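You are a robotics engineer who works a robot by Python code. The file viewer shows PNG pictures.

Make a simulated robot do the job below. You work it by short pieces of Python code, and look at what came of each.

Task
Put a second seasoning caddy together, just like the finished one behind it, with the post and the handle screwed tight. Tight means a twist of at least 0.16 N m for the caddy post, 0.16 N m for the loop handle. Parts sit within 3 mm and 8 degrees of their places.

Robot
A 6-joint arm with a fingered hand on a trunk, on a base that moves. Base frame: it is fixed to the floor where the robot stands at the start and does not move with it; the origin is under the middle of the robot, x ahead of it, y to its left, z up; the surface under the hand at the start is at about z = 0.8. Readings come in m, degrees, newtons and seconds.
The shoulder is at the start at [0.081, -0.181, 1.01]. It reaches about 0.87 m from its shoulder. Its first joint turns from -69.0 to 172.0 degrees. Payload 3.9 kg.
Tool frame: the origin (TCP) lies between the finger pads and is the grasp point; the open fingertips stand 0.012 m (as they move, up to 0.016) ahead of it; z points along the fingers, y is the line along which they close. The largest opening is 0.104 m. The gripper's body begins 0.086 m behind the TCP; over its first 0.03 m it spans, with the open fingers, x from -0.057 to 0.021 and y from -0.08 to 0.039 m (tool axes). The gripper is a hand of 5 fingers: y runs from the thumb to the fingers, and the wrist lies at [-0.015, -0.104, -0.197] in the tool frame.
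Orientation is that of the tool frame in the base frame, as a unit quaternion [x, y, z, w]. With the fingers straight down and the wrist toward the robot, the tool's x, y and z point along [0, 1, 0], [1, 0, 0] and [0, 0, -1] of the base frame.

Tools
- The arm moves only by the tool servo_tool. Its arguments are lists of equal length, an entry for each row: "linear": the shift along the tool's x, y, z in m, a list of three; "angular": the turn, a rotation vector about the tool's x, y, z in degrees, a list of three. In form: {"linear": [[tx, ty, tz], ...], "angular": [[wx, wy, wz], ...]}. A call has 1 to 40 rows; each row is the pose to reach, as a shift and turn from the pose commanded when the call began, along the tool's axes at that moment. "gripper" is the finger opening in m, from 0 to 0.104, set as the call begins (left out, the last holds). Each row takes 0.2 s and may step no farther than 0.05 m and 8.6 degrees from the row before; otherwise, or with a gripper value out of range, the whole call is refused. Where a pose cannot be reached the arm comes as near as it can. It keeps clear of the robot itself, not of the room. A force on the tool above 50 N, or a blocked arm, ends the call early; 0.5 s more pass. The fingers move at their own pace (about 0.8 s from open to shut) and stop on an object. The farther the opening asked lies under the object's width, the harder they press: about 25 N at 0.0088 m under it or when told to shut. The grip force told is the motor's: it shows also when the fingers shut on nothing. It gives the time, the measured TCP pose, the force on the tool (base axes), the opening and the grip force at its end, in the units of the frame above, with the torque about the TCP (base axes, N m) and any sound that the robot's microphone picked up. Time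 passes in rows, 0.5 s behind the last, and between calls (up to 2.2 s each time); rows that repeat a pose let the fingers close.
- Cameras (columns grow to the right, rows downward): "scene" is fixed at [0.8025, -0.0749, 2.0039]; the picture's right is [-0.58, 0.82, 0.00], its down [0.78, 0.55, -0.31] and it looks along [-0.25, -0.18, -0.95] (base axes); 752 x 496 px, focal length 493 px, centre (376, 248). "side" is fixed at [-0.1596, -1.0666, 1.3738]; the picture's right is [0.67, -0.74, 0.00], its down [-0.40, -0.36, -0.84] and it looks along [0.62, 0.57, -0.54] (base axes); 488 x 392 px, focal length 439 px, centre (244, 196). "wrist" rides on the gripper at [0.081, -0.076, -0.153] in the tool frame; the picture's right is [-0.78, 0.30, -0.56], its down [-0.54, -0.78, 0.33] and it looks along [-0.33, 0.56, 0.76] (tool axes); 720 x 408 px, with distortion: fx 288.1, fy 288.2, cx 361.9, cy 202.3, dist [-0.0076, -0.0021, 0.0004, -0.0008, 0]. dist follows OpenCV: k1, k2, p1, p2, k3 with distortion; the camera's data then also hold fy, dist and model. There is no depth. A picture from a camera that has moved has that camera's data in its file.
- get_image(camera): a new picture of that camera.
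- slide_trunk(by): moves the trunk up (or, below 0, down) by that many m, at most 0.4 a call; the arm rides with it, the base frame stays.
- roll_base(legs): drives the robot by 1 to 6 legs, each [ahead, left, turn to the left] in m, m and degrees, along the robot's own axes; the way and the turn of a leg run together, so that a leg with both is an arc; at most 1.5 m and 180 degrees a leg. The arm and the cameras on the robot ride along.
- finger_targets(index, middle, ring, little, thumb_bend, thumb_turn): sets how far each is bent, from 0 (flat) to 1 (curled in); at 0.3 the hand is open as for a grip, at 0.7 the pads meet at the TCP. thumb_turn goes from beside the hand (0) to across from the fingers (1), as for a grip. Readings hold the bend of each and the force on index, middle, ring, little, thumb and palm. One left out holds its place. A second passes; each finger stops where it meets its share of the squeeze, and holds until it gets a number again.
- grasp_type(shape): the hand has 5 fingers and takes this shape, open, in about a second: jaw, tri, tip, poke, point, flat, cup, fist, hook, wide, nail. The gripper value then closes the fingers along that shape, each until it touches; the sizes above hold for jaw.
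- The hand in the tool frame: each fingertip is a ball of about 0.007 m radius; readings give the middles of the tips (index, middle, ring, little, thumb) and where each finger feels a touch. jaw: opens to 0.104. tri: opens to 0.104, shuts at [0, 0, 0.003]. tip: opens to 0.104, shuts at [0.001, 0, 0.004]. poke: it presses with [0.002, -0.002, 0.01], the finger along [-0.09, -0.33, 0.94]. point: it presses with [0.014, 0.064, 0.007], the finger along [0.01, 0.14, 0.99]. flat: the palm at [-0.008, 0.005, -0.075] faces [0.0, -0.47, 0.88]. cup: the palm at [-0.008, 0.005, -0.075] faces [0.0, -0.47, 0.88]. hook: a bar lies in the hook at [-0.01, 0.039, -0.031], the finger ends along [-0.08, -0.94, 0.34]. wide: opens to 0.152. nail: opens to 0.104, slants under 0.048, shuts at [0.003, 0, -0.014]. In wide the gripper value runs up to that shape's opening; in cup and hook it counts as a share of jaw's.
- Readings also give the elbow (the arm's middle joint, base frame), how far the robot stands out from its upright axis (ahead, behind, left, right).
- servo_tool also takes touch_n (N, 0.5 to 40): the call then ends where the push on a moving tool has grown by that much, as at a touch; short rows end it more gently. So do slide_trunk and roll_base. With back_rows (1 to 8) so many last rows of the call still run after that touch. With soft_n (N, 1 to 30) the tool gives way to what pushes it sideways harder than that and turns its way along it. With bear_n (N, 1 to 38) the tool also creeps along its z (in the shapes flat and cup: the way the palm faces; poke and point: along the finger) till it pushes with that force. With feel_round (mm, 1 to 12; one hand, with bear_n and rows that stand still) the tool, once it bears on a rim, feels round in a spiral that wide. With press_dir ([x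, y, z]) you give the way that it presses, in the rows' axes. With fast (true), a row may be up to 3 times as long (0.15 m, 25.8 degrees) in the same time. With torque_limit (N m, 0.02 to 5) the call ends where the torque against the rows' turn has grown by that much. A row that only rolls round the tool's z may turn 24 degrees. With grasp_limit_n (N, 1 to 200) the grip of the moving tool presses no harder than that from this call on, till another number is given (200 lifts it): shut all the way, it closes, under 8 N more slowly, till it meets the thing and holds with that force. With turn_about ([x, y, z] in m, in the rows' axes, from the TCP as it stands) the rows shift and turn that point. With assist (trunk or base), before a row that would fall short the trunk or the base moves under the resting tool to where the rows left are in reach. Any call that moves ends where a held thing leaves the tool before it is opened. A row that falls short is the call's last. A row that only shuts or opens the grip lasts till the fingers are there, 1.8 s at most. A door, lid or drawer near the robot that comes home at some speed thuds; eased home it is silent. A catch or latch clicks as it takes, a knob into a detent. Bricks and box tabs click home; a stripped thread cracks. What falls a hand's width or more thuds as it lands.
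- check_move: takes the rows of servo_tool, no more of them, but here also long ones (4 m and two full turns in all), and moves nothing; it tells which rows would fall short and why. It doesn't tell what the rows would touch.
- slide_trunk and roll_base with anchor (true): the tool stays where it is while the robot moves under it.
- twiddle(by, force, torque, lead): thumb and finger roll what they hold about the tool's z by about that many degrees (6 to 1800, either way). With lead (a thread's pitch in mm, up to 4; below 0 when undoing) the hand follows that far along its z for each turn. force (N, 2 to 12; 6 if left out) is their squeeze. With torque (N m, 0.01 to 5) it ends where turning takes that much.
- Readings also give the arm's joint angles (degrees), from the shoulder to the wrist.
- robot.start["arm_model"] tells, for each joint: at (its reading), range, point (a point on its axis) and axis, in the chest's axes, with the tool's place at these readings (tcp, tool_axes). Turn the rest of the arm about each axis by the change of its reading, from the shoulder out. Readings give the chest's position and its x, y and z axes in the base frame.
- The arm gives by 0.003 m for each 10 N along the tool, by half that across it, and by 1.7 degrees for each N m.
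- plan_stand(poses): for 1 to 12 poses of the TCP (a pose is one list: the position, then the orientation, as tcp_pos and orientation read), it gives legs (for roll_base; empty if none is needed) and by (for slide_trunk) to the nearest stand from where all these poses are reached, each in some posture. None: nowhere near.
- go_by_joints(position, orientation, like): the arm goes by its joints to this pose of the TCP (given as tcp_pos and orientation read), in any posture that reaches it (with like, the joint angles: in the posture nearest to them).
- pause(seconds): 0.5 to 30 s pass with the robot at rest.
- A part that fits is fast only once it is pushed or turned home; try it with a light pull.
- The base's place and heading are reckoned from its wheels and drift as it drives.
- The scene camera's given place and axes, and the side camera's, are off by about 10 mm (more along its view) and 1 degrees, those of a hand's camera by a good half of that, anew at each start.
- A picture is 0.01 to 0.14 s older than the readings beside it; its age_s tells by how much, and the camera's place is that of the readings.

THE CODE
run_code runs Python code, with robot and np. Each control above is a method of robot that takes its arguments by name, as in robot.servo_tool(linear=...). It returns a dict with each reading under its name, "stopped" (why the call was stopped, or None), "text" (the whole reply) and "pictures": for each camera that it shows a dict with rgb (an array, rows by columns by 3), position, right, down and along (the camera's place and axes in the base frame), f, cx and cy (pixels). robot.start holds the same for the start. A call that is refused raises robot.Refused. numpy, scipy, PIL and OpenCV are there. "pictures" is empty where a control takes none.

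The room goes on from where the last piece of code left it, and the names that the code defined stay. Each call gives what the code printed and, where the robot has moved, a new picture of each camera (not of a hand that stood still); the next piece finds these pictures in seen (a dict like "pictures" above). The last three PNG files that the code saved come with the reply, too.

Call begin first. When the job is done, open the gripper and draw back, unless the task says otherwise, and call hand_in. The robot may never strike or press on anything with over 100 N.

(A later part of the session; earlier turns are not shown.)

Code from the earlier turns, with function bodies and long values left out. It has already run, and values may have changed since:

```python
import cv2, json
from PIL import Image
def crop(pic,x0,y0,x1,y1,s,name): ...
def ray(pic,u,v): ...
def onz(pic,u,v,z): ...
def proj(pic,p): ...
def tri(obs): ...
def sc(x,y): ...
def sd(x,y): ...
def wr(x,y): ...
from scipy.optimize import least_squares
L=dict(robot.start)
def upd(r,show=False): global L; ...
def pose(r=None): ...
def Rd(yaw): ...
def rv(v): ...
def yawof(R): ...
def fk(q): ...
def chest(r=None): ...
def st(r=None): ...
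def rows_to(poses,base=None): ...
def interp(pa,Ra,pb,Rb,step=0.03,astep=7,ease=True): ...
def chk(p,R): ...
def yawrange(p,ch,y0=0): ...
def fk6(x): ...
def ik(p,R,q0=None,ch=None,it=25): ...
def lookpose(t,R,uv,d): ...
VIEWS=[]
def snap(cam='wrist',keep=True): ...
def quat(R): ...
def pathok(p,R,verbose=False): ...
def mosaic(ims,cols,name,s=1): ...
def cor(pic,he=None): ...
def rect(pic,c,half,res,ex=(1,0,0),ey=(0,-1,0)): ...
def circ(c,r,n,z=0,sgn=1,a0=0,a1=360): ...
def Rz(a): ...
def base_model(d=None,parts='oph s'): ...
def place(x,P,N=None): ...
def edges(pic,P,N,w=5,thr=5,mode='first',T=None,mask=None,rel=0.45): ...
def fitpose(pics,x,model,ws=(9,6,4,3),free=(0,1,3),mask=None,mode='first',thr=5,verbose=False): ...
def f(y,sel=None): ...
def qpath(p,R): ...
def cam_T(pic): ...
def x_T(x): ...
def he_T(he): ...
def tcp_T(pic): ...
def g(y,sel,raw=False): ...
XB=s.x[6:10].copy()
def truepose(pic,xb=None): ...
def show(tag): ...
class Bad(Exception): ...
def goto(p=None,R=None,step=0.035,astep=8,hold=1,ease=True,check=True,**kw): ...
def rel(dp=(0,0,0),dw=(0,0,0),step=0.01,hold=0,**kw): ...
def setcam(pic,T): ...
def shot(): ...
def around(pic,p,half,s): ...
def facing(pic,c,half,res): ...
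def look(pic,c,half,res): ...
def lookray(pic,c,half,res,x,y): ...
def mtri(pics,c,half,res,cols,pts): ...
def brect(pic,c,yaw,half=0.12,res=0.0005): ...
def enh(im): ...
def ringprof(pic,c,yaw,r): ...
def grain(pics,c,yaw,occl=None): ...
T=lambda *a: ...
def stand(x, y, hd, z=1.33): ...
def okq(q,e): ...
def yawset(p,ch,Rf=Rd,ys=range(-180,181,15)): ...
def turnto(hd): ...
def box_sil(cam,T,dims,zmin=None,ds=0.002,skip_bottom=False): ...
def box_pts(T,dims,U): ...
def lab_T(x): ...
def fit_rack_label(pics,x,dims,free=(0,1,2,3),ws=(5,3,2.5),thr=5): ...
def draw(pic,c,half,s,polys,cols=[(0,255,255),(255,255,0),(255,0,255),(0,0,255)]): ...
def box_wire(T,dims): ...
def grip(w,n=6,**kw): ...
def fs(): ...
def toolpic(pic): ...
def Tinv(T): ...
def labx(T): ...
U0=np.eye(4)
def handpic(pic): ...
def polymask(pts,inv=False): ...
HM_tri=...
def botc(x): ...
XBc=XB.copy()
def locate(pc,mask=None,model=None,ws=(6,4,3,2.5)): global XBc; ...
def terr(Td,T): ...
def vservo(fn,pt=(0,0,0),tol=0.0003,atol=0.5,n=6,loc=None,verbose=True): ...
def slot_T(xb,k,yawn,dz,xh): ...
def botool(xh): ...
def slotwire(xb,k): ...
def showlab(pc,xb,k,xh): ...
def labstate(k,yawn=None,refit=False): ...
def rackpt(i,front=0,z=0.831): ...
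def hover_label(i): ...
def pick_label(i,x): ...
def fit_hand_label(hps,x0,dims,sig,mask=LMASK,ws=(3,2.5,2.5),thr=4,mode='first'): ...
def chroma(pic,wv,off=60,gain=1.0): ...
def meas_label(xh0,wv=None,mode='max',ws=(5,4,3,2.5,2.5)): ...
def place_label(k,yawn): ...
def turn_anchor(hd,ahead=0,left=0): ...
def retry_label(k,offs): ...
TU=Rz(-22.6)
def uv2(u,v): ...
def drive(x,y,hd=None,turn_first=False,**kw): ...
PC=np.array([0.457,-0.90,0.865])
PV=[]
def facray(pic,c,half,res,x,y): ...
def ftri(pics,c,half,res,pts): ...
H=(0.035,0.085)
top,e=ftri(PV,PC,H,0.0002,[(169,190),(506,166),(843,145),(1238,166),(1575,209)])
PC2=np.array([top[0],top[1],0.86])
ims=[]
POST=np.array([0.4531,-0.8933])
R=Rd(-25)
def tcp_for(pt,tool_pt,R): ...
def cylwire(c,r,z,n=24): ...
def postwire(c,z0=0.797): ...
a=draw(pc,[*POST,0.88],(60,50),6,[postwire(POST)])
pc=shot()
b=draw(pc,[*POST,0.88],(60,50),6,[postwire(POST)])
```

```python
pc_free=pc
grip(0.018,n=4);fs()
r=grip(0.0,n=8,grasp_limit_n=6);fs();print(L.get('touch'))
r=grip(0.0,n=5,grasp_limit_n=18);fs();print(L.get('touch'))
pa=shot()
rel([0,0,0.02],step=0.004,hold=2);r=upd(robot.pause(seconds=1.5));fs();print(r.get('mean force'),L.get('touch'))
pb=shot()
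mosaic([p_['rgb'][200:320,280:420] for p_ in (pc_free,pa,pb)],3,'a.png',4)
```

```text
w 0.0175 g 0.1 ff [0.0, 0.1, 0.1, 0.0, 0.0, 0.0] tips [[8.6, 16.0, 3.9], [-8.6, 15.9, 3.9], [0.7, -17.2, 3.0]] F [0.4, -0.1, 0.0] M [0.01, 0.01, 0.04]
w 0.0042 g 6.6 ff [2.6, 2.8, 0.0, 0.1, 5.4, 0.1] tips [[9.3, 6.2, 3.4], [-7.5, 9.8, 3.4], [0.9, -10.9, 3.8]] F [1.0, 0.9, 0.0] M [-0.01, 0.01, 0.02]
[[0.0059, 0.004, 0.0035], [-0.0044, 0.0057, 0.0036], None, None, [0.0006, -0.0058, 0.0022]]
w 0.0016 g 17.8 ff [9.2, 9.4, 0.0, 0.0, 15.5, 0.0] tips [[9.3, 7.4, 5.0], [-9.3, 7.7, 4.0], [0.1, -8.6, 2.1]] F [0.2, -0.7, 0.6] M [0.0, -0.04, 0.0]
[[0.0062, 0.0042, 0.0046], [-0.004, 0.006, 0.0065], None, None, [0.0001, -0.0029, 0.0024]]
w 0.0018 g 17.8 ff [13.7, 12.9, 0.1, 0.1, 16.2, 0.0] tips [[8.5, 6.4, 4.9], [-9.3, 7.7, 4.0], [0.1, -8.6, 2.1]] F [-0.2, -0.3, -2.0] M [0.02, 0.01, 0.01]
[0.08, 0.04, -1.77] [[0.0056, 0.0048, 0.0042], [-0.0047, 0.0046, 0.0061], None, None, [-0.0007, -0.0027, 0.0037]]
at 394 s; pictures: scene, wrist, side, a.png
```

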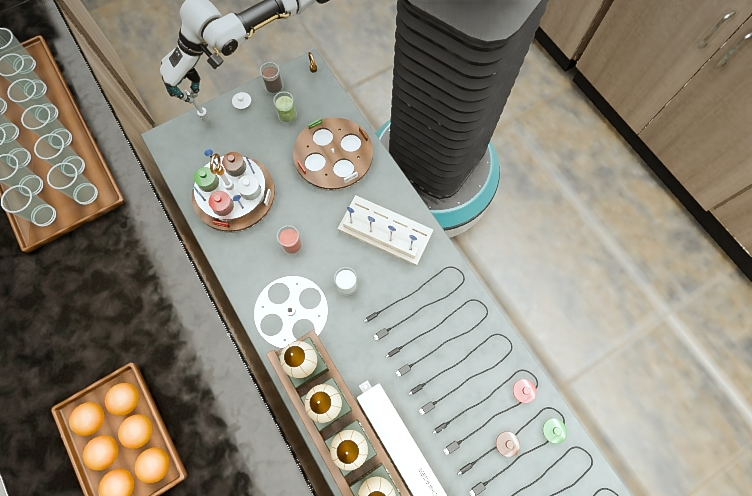

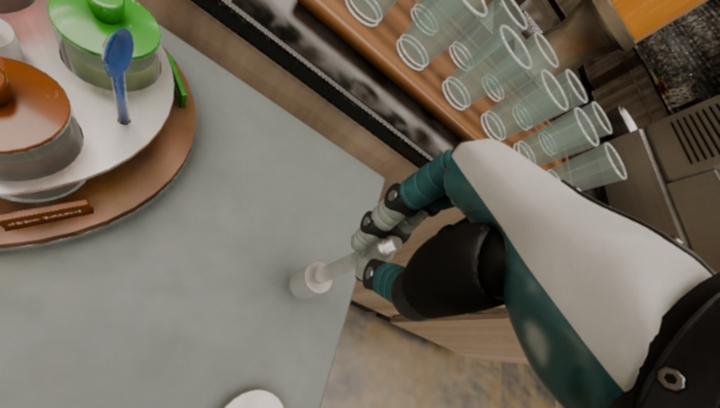

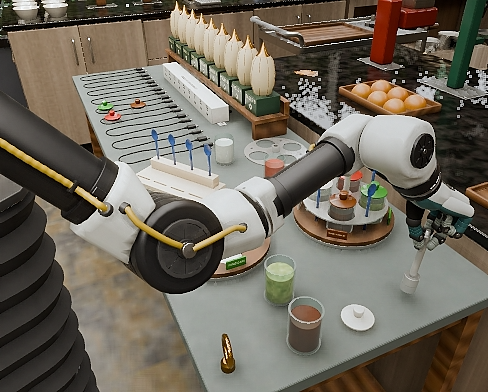

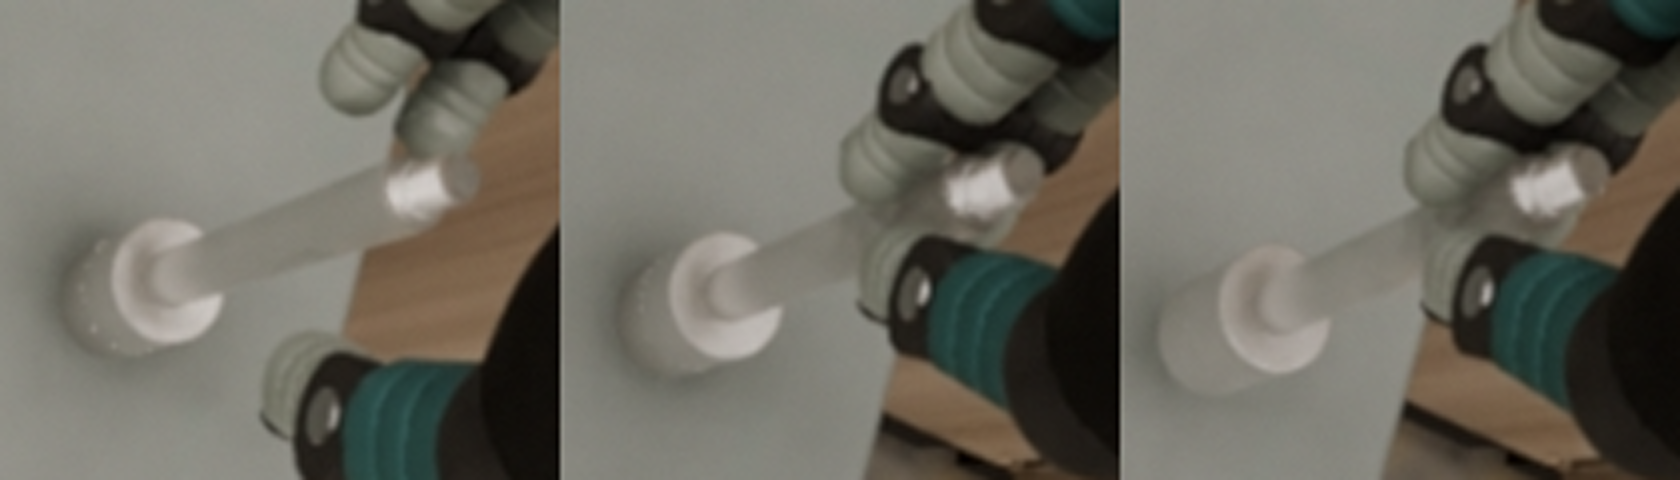

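```python
goto([0.44,-0.885,0.99],step=0.015);goto([0.39,-0.78,1.02],Rd(-5),step=0.02);fs()
res=[]
for z in (1.33,1.35):
  for dx in (0.42,0.46,0.50,0.54):
    for dy in (-0.24,-0.30,-0.36):
        print(z,dx,dy,yawset([dx,dy,0.94],stand(0,0,0,z)),'|',yawset([dx,dy,0.98],stand(0,0,0,z)))
```

```text
w 0.0018 g 17.9 ff [13.6, 13.0, 0.1, 0.1, 16.1, 0.0] tips [[8.5, 6.4, 4.9], [-9.3, 7.7, 4.0], [0.1, -8.6, 2.1]] F [-0.1, -0.3, -1.2] M [0.04, 0.02, -0.02]
1.33 0.42 -0.24 0..90  | 0..75 
1.33 0.42 -0.3 -45..90  | -45..90 
1.33 0.42 -0.36 -90..90  | -75..90 
1.33 0.46 -0.24 -15..90  | 0..75 
1.33 0.46 -0.3 -60..90  | -60..75 
1.33 0.46 -0.36 -105..90  | -90..75 
1.33 0.5 -0.24 -15..90  | -15..75 
1.33 0.5 -0.3 -60..90  | -60..75 
1.33 0.5 -0.36 -105..90  | -105..75 
1.33 0.54 -0.24 -15..120  | -15..90 
1.33 0.54 -0.3 -135..-120 -75..105  | -60..90 
1.33 0.54 -0.36 -135..90  | -120..90 
1.35 0.42 -0.24 0..90  | 0..90 
1.35 0.42 -0.3 -60..90  | -45..90 
1.35 0.42 -0.36 -105..90  | -90..90 
1.35 0.46 -0.24 -15..90  | 0..75 
1.35 0.46 -0.3 -60..90  | -60..90 
1.35 0.46 -0.36 -105..90  | -90..90 
1.35 0.5 -0.24 -15..90  | -15..90 
1.35 0.5 -0.3 -60..90  | -60..90 
1.35 0.5 -0.36 -120..105  | -105..90 
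1.35 0.54 -0.24 -15..105  | -15..90 
1.35 0.54 -0.3 -135..-120 -75..90  | -120..-120 -75..105 
1.35 0.54 -0.36 -120..75  | -135..90
at 398 s; pictures: scene, wrist, side
```

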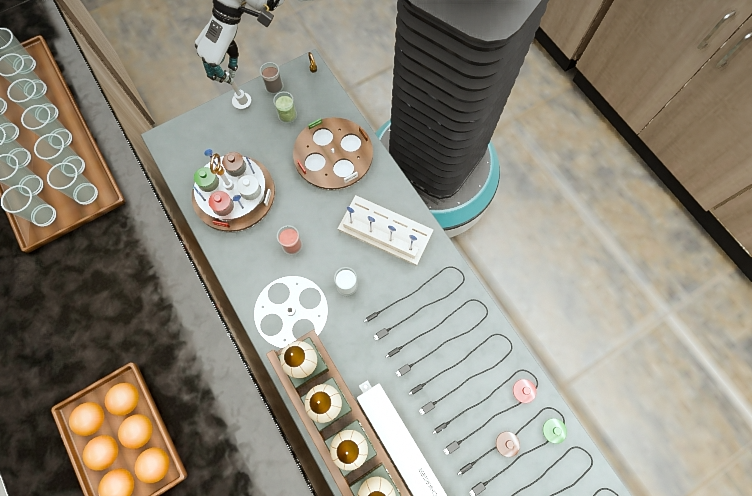

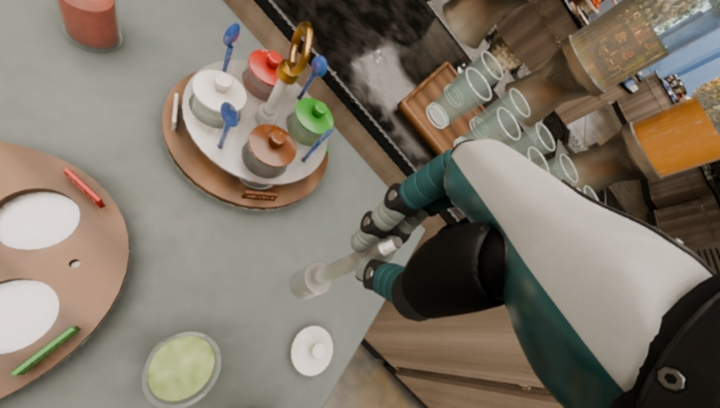

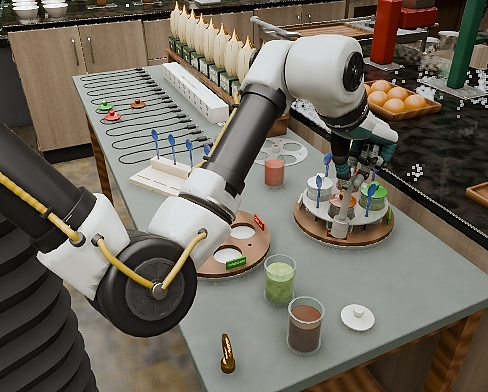

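```python
drive(-0.006,-0.016,-23,turn_first=True);st();fs()
pc=shot();HM_post=HM_tri|polymask([(280,262),(360,235),(365,270),(330,302),(290,305)])
print(locate(pc,HM_post,ws=(14,9,6,4,3)))
goto([XBc[0]+0.02,XBc[1]-0.02,0.975],Rd(-10),step=0.015)
pc=shot();hp=handpic(pc)
Image.fromarray(cv2.resize(pc['rgb'][220:315,275:415],None,fx=10,fy=10,interpolation=cv2.INTER_CUBIC)).save('a.png')
```

```text
odo [-0.0083, -0.0236, -22.8] uv [ 0.0014 -0.025 ]
p [ 0.3256 -0.5483  1.0207] yaw -28.0 z [ 0.005  0.003 -1.   ] F [0.0, 0.3, -1.8] M [-0.01, 0.03, -0.01] w 0.0023 g 17.9 q [19.6, 25.3, 0.0, 107.9, 21.2, -89.1, 11.7]
w 0.0023 g 17.9 ff [11.9, 10.6, 0.1, 0.0, 15.1, 0.0] tips [[8.5, 6.4, 4.9], [-9.9, 7.3, 3.7], [-0.6, -8.7, 2.2]] F [0.0, 0.3, -1.8] M [-0.01, 0.03, -0.01]
(array([  0.3257,  -0.547 ,   0.8199, -22.9903]), np.float64(0.17715176153799414), 365)
at 404 s; pictures: scene, wrist, side, a.png
```

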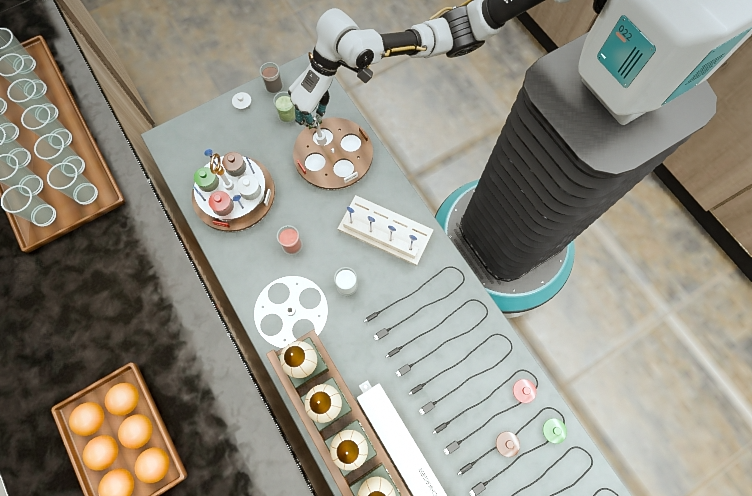

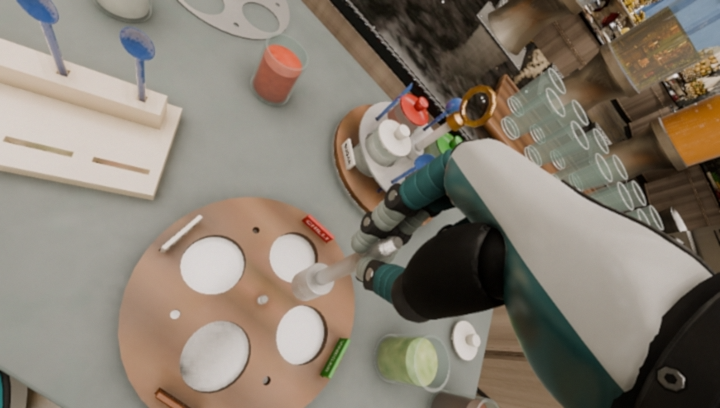

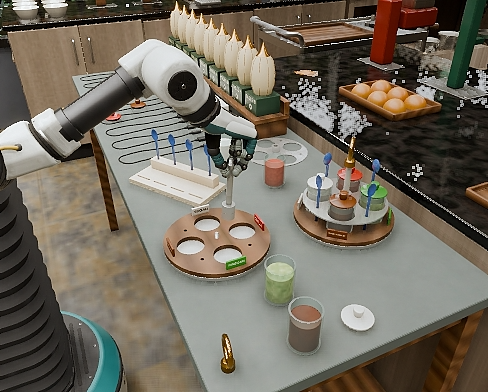

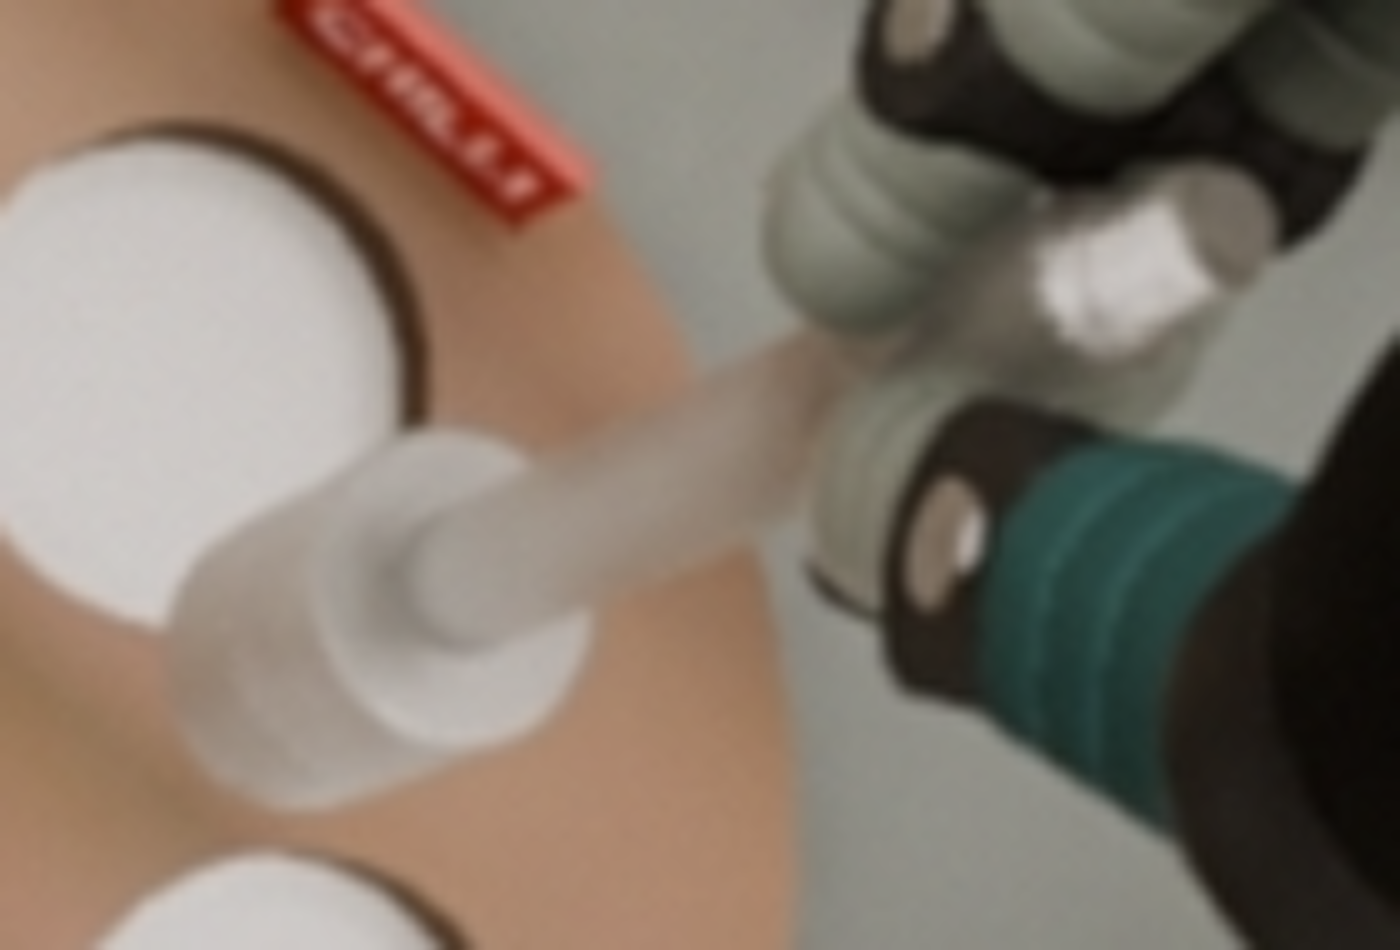

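```python
def ax_T(x):
    T=np.eye(4);T[:3,:3]=cv2.Rodrigues(np.radians([x[3],x[4],0.]))[0];T[:3,3]=x[:3];return T
def rev_samples(cam,x,feats):
    """feats: ('line',r,z0,z1,n) both silhouettes; ('arc',r,z,a0,a1,n) angles from the direction toward the camera. r,z may be indices via lambdas"""
    T=ax_T(x);c=(Tinv(T)@np.r_[cam,1])[:3];a=np.arctan2(c[1],c[0]);D=np.hypot(c[0],c[1]);Ps,Ns,Ts=[],[],[]
    for f in feats:
        if f[0]=='line':
            _,r,z0,z1,n=f;b=np.arccos(min(r/D,.99))
            for s in(-1,1):
                N=np.array([np.cos(a+s*b),np.sin(a+s*b),0])
                for z in np.linspace(z0,z1,n):Ps.append(N*r+[0,0,z]);Ns.append(N);Ts.append([0,0,1.])
        else:
            _,r,z,a0,a1,n=f
            for t in a+np.radians(np.linspace(a0,a1,n)):
                N=np.array([np.cos(t),np.sin(t),0]);Ps.append(N*r+[0,0,z]);Ns.append(N);Ts.append([-N[1],N[0],0])
    M=T[:3,:3];return np.array(Ps)@M.T+T[:3,3],np.array(Ns)@M.T,np.array(Ts)@M.T
def fit_rev(pics,x0,sig,featf,ws=(4,3,2.5),mode='near',thr=3,mask=None,xinit=None,inward=True,sp=0.4,rel_=0.45):
    x0=np.array(x0,float);x=x0.copy() if xinit is None else np.array(xinit,float);sig=np.array(sig,float)
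    for w in ws:
        obs=[]
        for pc in pics:
            P_,N,Tn=rev_samples(pc['position'],x,featf(x));uv,n,ok=edges(pc,P_,-N if inward else N,w=w,thr=thr,mode=mode,T=Tn,mask=mask,rel=rel_);obs.append((ok,uv[ok],n[ok]))
        def f(xx):
            return np.concatenate([np.sum((proj(pc,rev_samples(pc['position'],xx,featf(xx))[0][ok])-uv)*n,1)/sp for pc,(ok,uv,n) in zip(pics,obs) if ok.any()]+[(xx-x0)/sig])
        s=least_squares(f,x,loss='cauchy',f_scale=max(1.2,w/2.5),x_scale=sig);x=s.x
    return x,round(np.median(np.abs(s.fun[:-len(x)]))*sp,2),len(s.fun)-len(x)
def revwire(pic,x,featf):return rev_samples(pic['position'],x,featf(x))[0]
# origin = top of tip; x[5]=collar top depth, x[6]=length, x[7]=collar r
postf=lambda x:[('arc',.0036,0,20,340,12),('line',.006,-0.085,-0.045,8),('arc',x[7],-x[5],-110,110,20),('line',x[7],-x[6]+.002,-x[5]-.002,5),('arc',x[7],-x[6],-75,75,16)]
def px(x,y,x0=275,y0=220,s=10):return x0+x/s-.5+.5/s,y0+y/s-.5+.5/s
t0=onz(hp,*px(1222,215),0.022);o,d=ray(hp,*px(452,588));ks=np.linspace(0.2,0.3,1000);c0=o+d*ks[np.argmin(np.abs(np.linalg.norm(o+d*ks[:,None]-t0,axis=1)-0.096))]
ax=(t0-c0)/np.linalg.norm(t0-c0);print(t0,c0,ax)
x0=[*t0,-np.degrees(ax[1]),np.degrees(ax[0]),0.0965,0.127,0.0133]
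xp,m,k=fit_rev([hp],x0,[.002,.002,.0005,3,3,.001,.001,.0003],postf);print(xp,m,k,(ax_T(xp)@[0,0,-xp[6],1])[:3])
Image.fromarray(draw(hp,[0,0,-0.03],(70,48),9,[revwire(hp,xp,postf)])).save('a.png')
```

```text
[ 0.005  -0.0013  0.022 ] [-0.0051 -0.0011 -0.0735] [ 0.105  -0.003   0.9945]
[ 0.0046 -0.0017  0.0221  0.0554  5.3818  0.0968  0.127   0.0131] 0.18 73 [-0.0073 -0.0016 -0.1043]
at 404 s; pictures: a.png
```

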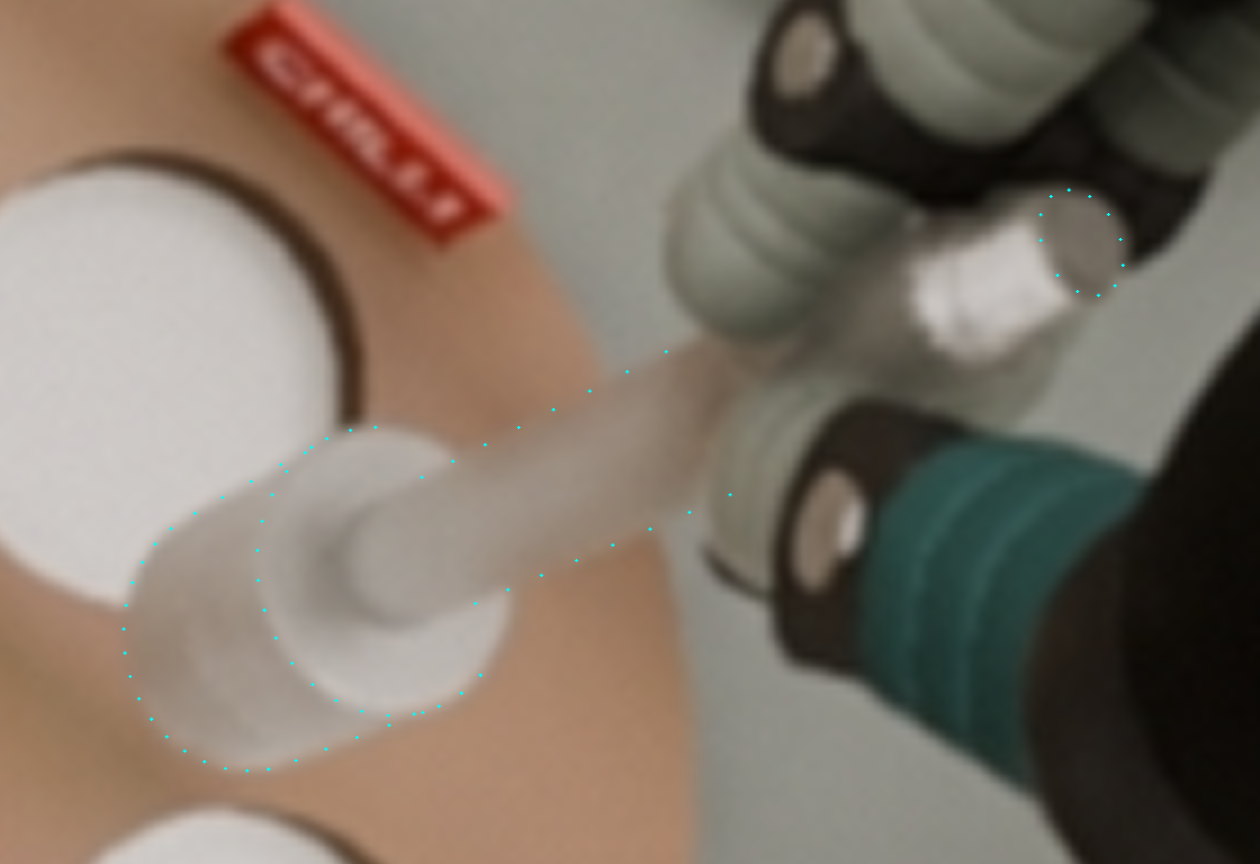

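```python
def meas_post(xprev=None):
    pc=shot();hp=handpic(pc)
    x0=[0.0037,-0.0006,0.0235,0,5.4,0.0968,0.127,0.0131]
    xp,m,k=fit_rev([hp],x0,[.002,.002,.0002,3,3,.0004,.0004,.0003],postf,xinit=xprev);print('post',xp,m,k,'foot',(ax_T(xp)@[0,0,-xp[6],1])[:3])
    return xp,pc
xp,pc=meas_post()
def obj_on(xb,off,dz,yaw,Tobj):
    """tool pose so that object frame Tobj (in U frame) is upright at base point off, height dz over base top, turned by yaw"""
    TW=np.eye(4);TW[:3,:3]=Rz(yaw);TW[:3,3]=place(xb,np.array([[off[0],off[1],dz]]))[0]
    return TW@Tinv(Tobj)@U0
def footT(xp):
    T=ax_T(xp);T[:3,3]=(T@[0,0,-xp[6],1])[:3];return T
CURMASK=HM_post
Y0=55
Td=obj_on(XBc,(0,0),0.035,Y0,footT(xp));goto(Td[:3,3],Td[:3,:3],step=0.015,astep=6)
xp,pc=meas_post(xp)
ft=(Tinv(U0)@footT(xp))[:3,3]
pc,xb,e=vservo(lambda xb:obj_on(xb,(0,0),0.019,Y0,footT(xp)),ft,tol=0.0005);st()
sdp=snap('side')
a=draw(pc,np.r_[xb[:2],0.86],(70,48),6,[revwire(pc,np.r_[(pc['T']@Tinv(U0)@ax_T(xp))[:3,3],0,0,xp[5:]],postf),cylwire(xb,.004,xb[2],12),cylwire(xb,.004,xb[2]+.014,12)])
b=cv2.resize(sdp['rgb'][162:258,170:266],None,fx=6,fy=6,interpolation=cv2.INTER_CUBIC)
Image.fromarray(np.hstack([a,b])).save('a.png')
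```

```text
post [ 0.0037 -0.0007  0.0235 -0.1977  5.1117  0.0968  0.127   0.0131] 0.17 73 foot [-0.0076 -0.0012 -0.103 ]
post [ 0.0028 -0.0022  0.0235  2.6534  4.6183  0.0965  0.1272  0.0131] 0.23 74 foot [-0.0075  0.0037 -0.1032]
 err mm [  6.04  -4.93 -14.  ] deg [-2.3  -2.39 -0.03] fit 0.15 319
 err mm [-0.67  0.09 -0.49] deg [-0.13  0.39 -0.03] fit 0.15 324
 err mm [-0.25 -0.2   0.07] deg [ 0.17 -0.07 -0.02] fit 0.15 321
p [ 0.3251 -0.548   0.9418] yaw 55.2 z [ 0.083  0.037 -0.996] F [0.0, -0.6, -2.0] M [0.0, 0.01, 0.03] w 0.0023 g 18.2 q [34.6, 30.7, 0.0, 69.9, 68.0, -99.5, -79.7]
at 409 s; pictures: scene, wrist, side, a.png
```

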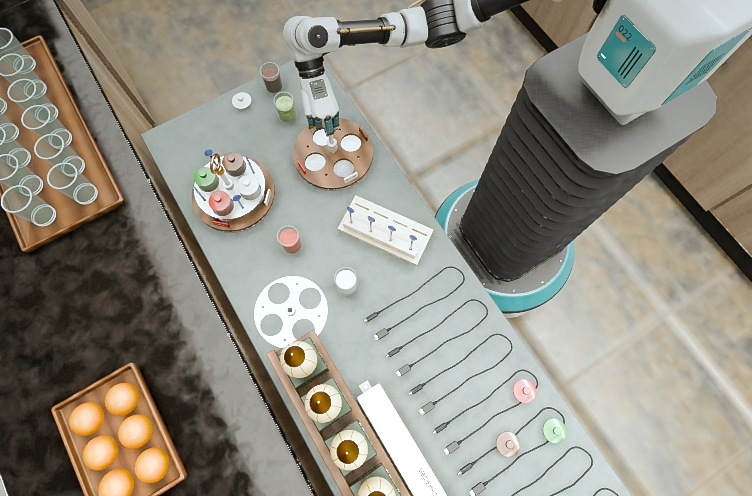

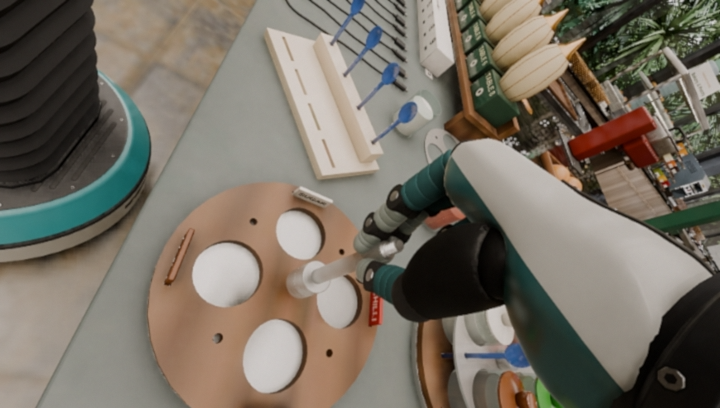

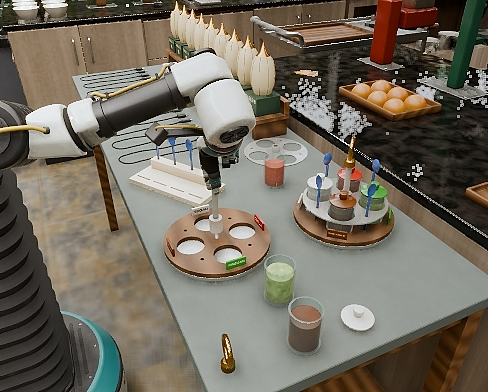

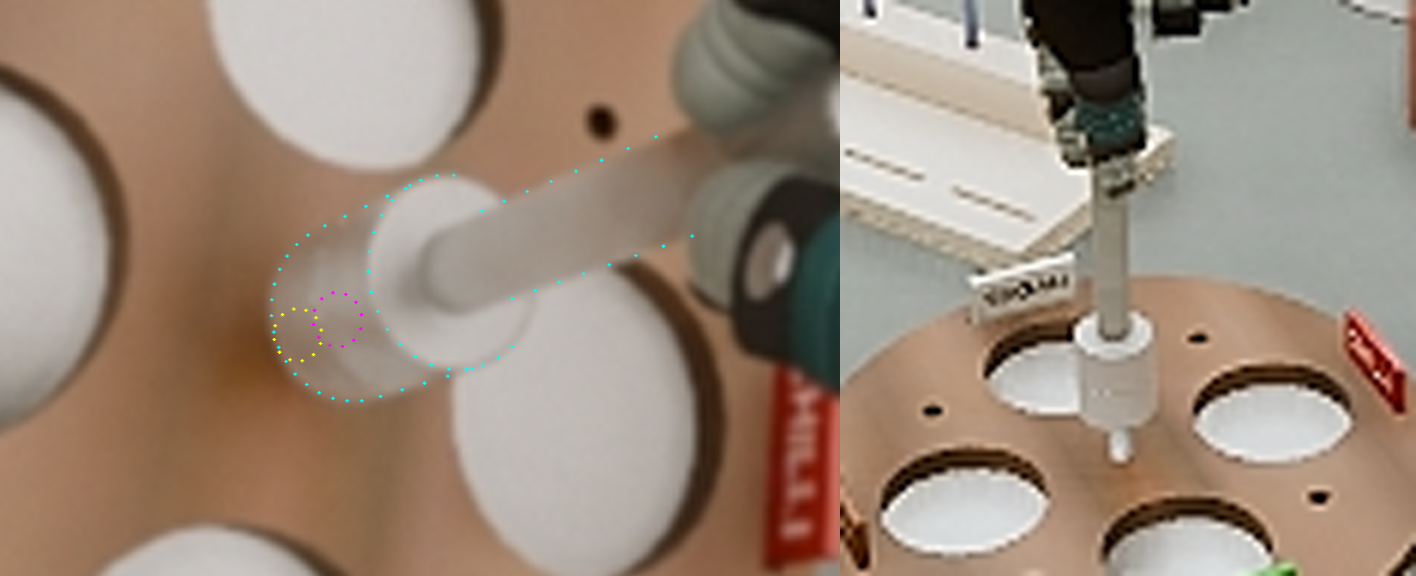

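```python
def poststate(show=True):
    global xp
    xp,pc=meas_post(xp);xb,m,k=locate(pc,CURMASK);T=pc['T']@Tinv(U0)@footT(xp)
    print('foot vs base mm',((T[:3,3]-xb[:3])*1000).round(2),'tilt deg',np.degrees(T[:2,2]).round(2),'base',xb,'F',L['contact_force'],'M',L['moment'])
    return pc,xb,T
r=rel([0,0,-0.012],step=0.001,touch_n=2.5);pc,xb,T=poststate();fs()
def sideview(name='a.png',box=(170,162,266,258),s=6):
    sdp=snap('side');b=cv2.resize(sdp['rgb'][box[1]:box[3],box[0]:box[2]],None,fx=s,fy=s,interpolation=cv2.INTER_CUBIC)
    if name:Image.fromarray(b).save(name)
    return b
sideview();
```

```text
STOPPED: stopped in row 12: the force on the tool changed by as much as was asked; the commanded pose now lies on the row's line, as far along as the tool got
post [ 0.0043 -0.0014  0.0235  2.1013  4.6431  0.0964  0.1272  0.013 ] 0.13 73 foot [-0.006   0.0033 -0.1032]
foot vs base mm [ 0.7   1.38 11.25] tilt deg [-0.35  0.53] base [  0.3262  -0.5481   0.8187 -23.0232] F [-1.1, -0.2, -1.3] M [0.0, -0.03, -0.02]
w 0.0025 g 18.2 ff [7.1, 8.9, 0.1, 0.0, 12.1, 0.0] tips [[9.7, 1.8, 2.0], [-9.7, 8.0, 2.6], [0.5, -7.4, 1.8]] F [-1.1, -0.2, -1.3] M [0.0, -0.03, -0.02]
at 412 s; pictures: scene, wrist, side, a.png
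```

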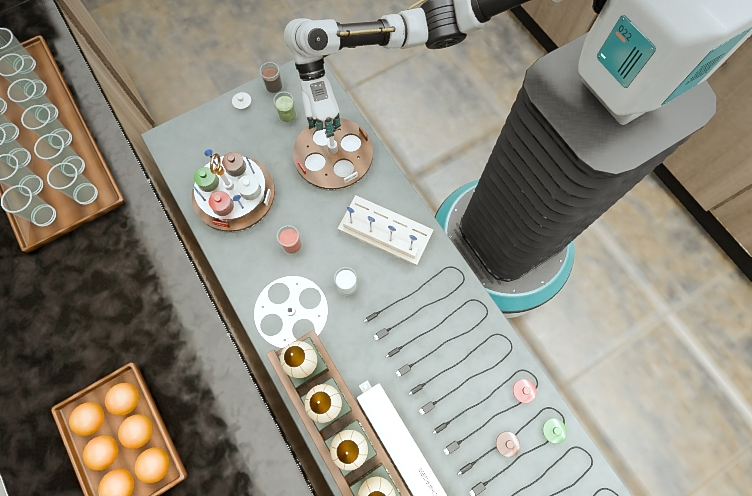

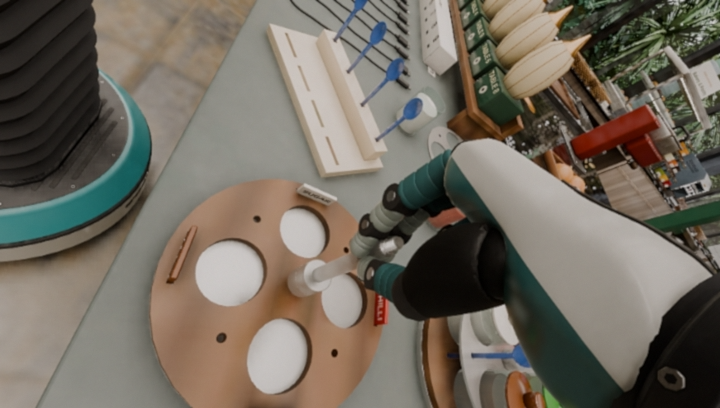

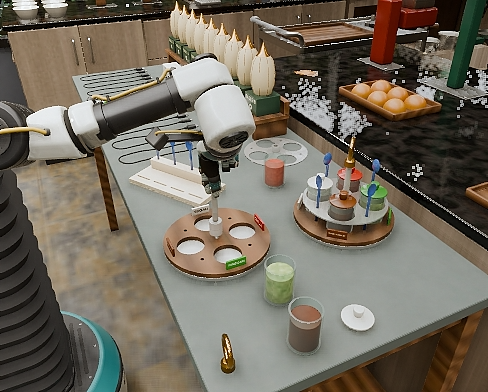

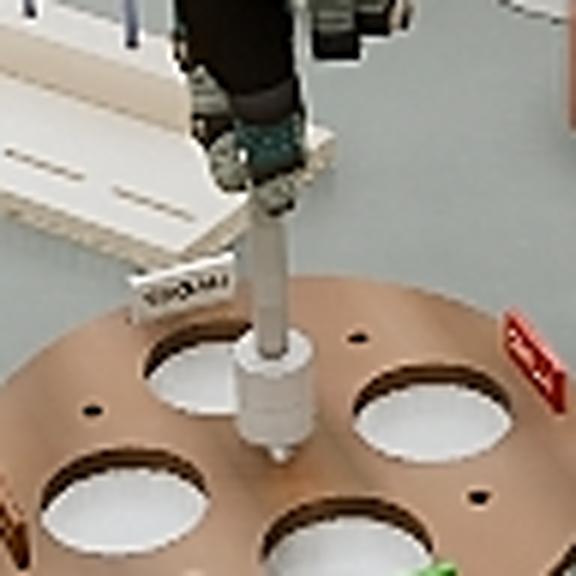

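```python
rel([0,0,0.004],hold=2);pc,xb,T=poststate();fs()
for i in range(4):
    e=(T[:3,3]-xb[:3]);err=np.r_[-(e[:2]-[0.0006,0.0001]),0]
    if np.linalg.norm(err)<0.0004:break
    rel(err,hold=2);pc,xb,T=poststate()
r=rel([0,0,-0.009],step=0.001,touch_n=2.5);pc,xb,T=poststate();fs();sideview();
```

```text
post [0.0038 0.0031 0.0235 1.1105 4.3186 0.0984 0.1269 0.0131] 0.28 72 foot [-0.0058  0.0056 -0.103 ]
foot vs base mm [-0.48  2.77 15.89] tilt deg [-1.35  0.85] base [  0.3268  -0.5482   0.8207 -22.9047] F [0.6, 0.0, -1.1] M [0.0, 0.01, 0.02]
w 0.0017 g 17.8 ff [19.2, 21.9, 0.0, 0.1, 12.5, 0.0] tips [[10.5, 1.0, 2.0], [-9.1, 8.6, 4.1], [0.8, -4.6, 1.3]] F [0.6, 0.0, -1.1] M [0.0, 0.01, 0.02]
post [0.004  0.0032 0.0235 2.3237 5.7817 0.0933 0.1271 0.0129] 0.17 74 foot [-0.0088  0.0084 -0.1029]
foot vs base mm [-4.03 -0.8  14.84] tilt deg [0.47 1.32] base [  0.3258  -0.5483   0.8187 -22.9326] F [0.5, 0.8, -1.6] M [-0.03, 0.0, 0.02]
post [0.004  0.0032 0.0235 2.2974 5.7037 0.0935 0.1271 0.013 ] 0.17 73 foot [-0.0086  0.0083 -0.1029]
foot vs base mm [ 1.45  0.14 14.77] tilt deg [0.4  1.31] base [  0.3253  -0.548    0.8198 -22.9721] F [0.3, 0.1, -2.0] M [0.01, -0.02, 0.05]
post [0.0041 0.0034 0.0235 2.1763 5.8301 0.0934 0.1271 0.0129] 0.14 74 foot [-0.0088  0.0083 -0.1029]
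foot vs base mm [ 0.61  0.09 15.25] tilt deg [0.39 1.43] base [  0.3263  -0.5482   0.8194 -22.9443] F [-0.4, 0.0, -1.4] M [0.0, -0.04, 0.0]
post [0.0042 0.0031 0.0235 2.3708 5.951  0.0936 0.1271 0.0128] 0.14 74 foot [-0.0089  0.0083 -0.1028]
foot vs base mm [ 0.28 -0.01  6.38] tilt deg [0.67 1.43] base [  0.3261  -0.5474   0.8195 -23.0058] F [0.1, 0.2, -2.2] M [-0.02, -0.01, 0.02]
w 0.0017 g 17.5 ff [19.0, 21.8, 0.0, 0.0, 12.6, 0.0] tips [[10.5, 1.0, 2.0], [-9.1, 8.6, 4.1], [0.8, -4.6, 1.3]] F [0.1, 0.2, -2.2] M [-0.02, -0.01, 0.02]
at 417 s; pictures: scene, wrist, side, a.png
```

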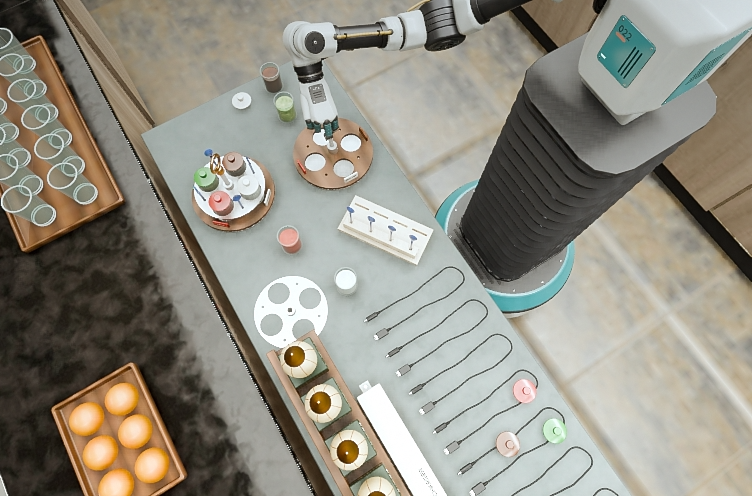

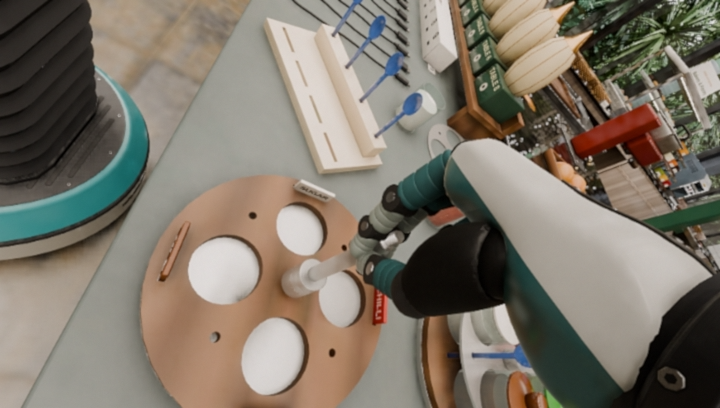

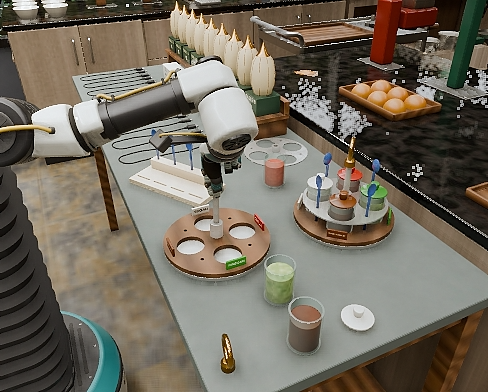

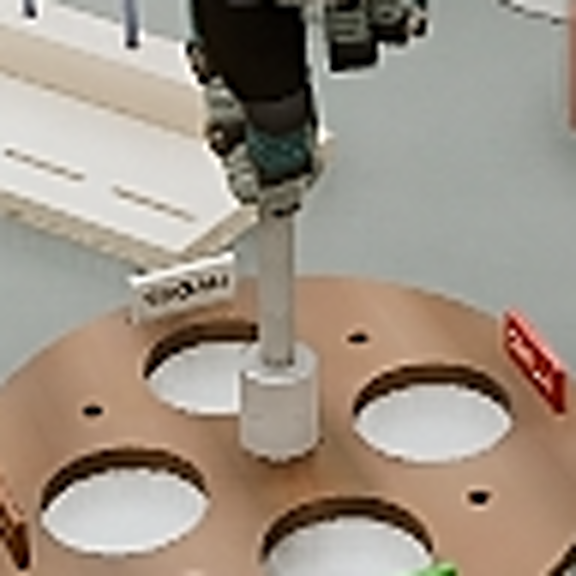

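```python
r=rel([0,0,-0.009],step=0.001,touch_n=3);print(r['text']);pc,xb,T=poststate();fs()
a=draw(pc,np.r_[xb[:2],0.87],(70,48),6,[revwire(handpic(pc),xp,postf)@(pc['T']@Tinv(U0))[:3,:3].T+pc['T'][:3,3]])
Image.fromarray(np.hstack([a,sideview(None)])).save('a.png')
```

```text
STOPPED: stopped in row 3: the force on the tool changed by as much as was asked; the commanded pose now lies on the row's line, as far along as the tool got
clock: 418.1
tcp_pos: [0.3275, -0.5503, 0.9262]
orientation: [0.3, 0.953, 0.03, 0.037]
contact_force: [-2.2, -1.7, -2.8]
moment: [-0.07, -0.19, -0.01]
gripper_width: 0.0016
grip_force: 18.2
shape: tri
bend: [0.72, 0.69, 1.0, 1.0, 0.69, 1.0]
finger forces: [19.3, 23.1, 0.0, 0.0, 12.6, 0.0]
fingertips: [[0.0105, 0.001, 0.002], [-0.0091, 0.0086, 0.0041], [-0.0247, -0.0041, -0.0651], [-0.0372, -0.0061, -0.0697], [0.0014, -0.0048, 0.001]]
touch: [[0.0067, 0.0038, -0.0015], [-0.0046, 0.0068, 0.0076], -, -, [0.0009, -0.0004, 0.0019]]
joint angles: [35.6, 29.6, 0.0, 65.9, 66.3, -98.1, -82.8]
elbow: [0.0429, -0.4219, 1.1139]
joints allow a turn about the tool's z of: [220.0, -30.0]
trunk travel left (down, up): [-0.432, 0.025]
robot x, y, heading: [-0.0084, -0.0236, -22.8]
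stands out: [0.574, 0.306, 0.291, 0.522]
chest position: [-0.0348, -0.018, 1.3297]
chest axes: [[0.9203, -0.3913, -0.0035], [0.3913, 0.9202, 0.004], [0.0016, -0.0051, 1.0]]
stopped in row 3: the force on the tool changed by as much as was asked; the commanded pose now lies on the row's line, as far along as the tool got
post [0.0021 0.005  0.0235 1.1456 3.35   0.097  0.127  0.0121] 0.57 71 foot [-0.0053  0.0075 -0.1032]
foot vs base mm [-3.16 -1.14  3.98] tilt deg [-2.21  0.12] base [  0.3308  -0.5459   0.8198 -22.9444] F [-2.2, -1.7, -2.8] M [-0.07, -0.19, -0.01]
w 0.0016 g 18.2 ff [19.3, 23.1, 0.0, 0.0, 12.6, 0.0] tips [[10.5, 1.0, 2.0], [-9.1, 8.6, 4.1], [1.4, -4.8, 1.0]] F [-2.2, -1.7, -2.8] M [-0.07, -0.19, -0.01]
at 418 s; pictures: scene, wrist, side, a.png
```

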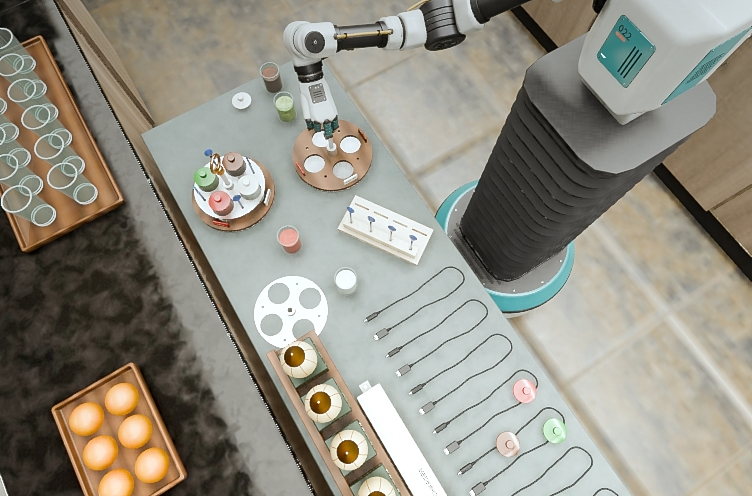

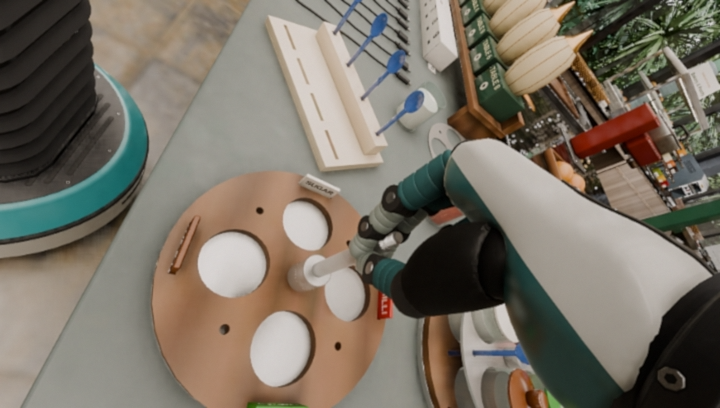

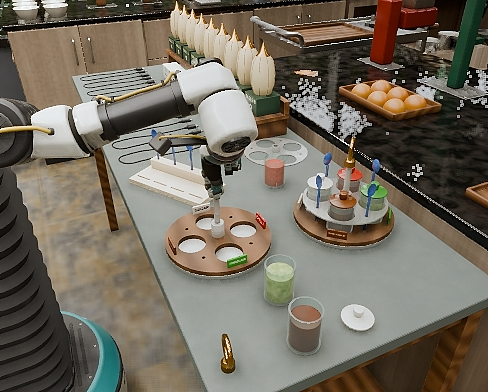

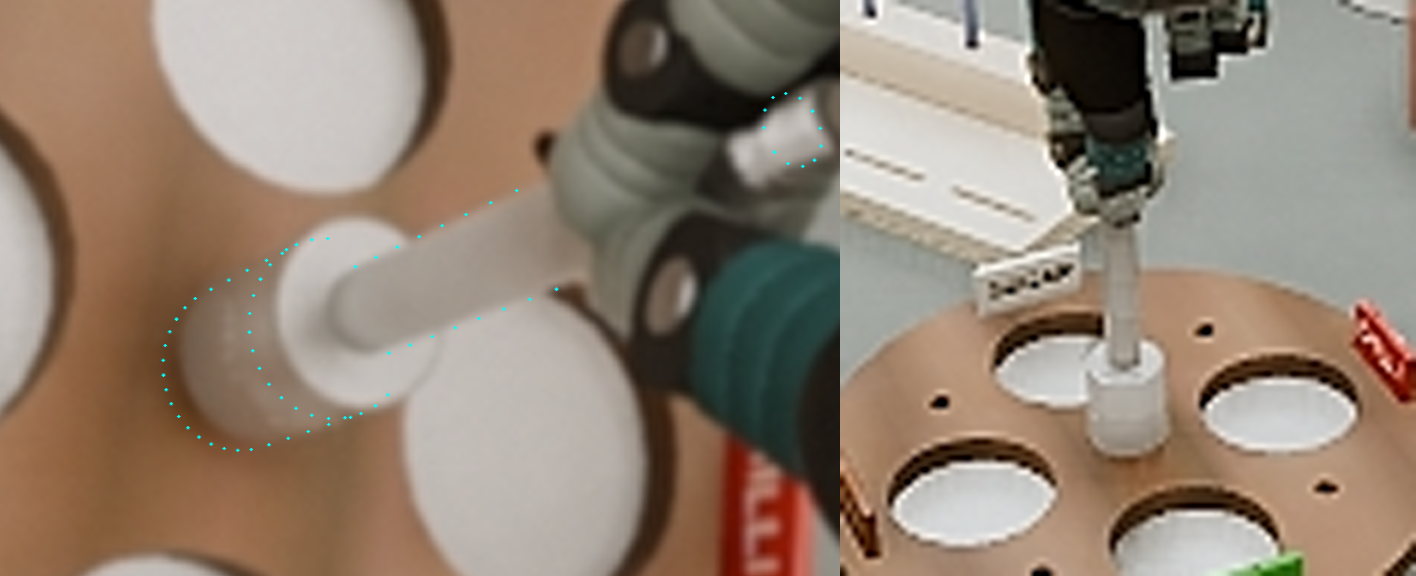

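```python
x6,m,k=fitpose([pc],np.r_[xb,0,0],base_model(),ws=(5,4,3,3),mask=CURMASK,free=range(6));print(x6,m,k)
r=upd(robot.pause(seconds=1));print(r.get('mean force'),r['moment'])
pc=shot();x6,m,k=fitpose([pc],x6,base_model(),ws=(5,4,3,3),mask=CURMASK,free=range(6));print(x6,m,k)
```

```text
[  0.3309  -0.5459   0.8197 -22.9471   0.0074  -0.0805] 0.15788082528740235 320
[-3.37, -2.99, -1.87] [-0.02, -0.15, -0.01]
[  0.3308  -0.5459   0.8197 -22.9821   0.0099   0.0021] 0.15534602117100071 318
at 419 s; pictures: scene, wrist, side
```

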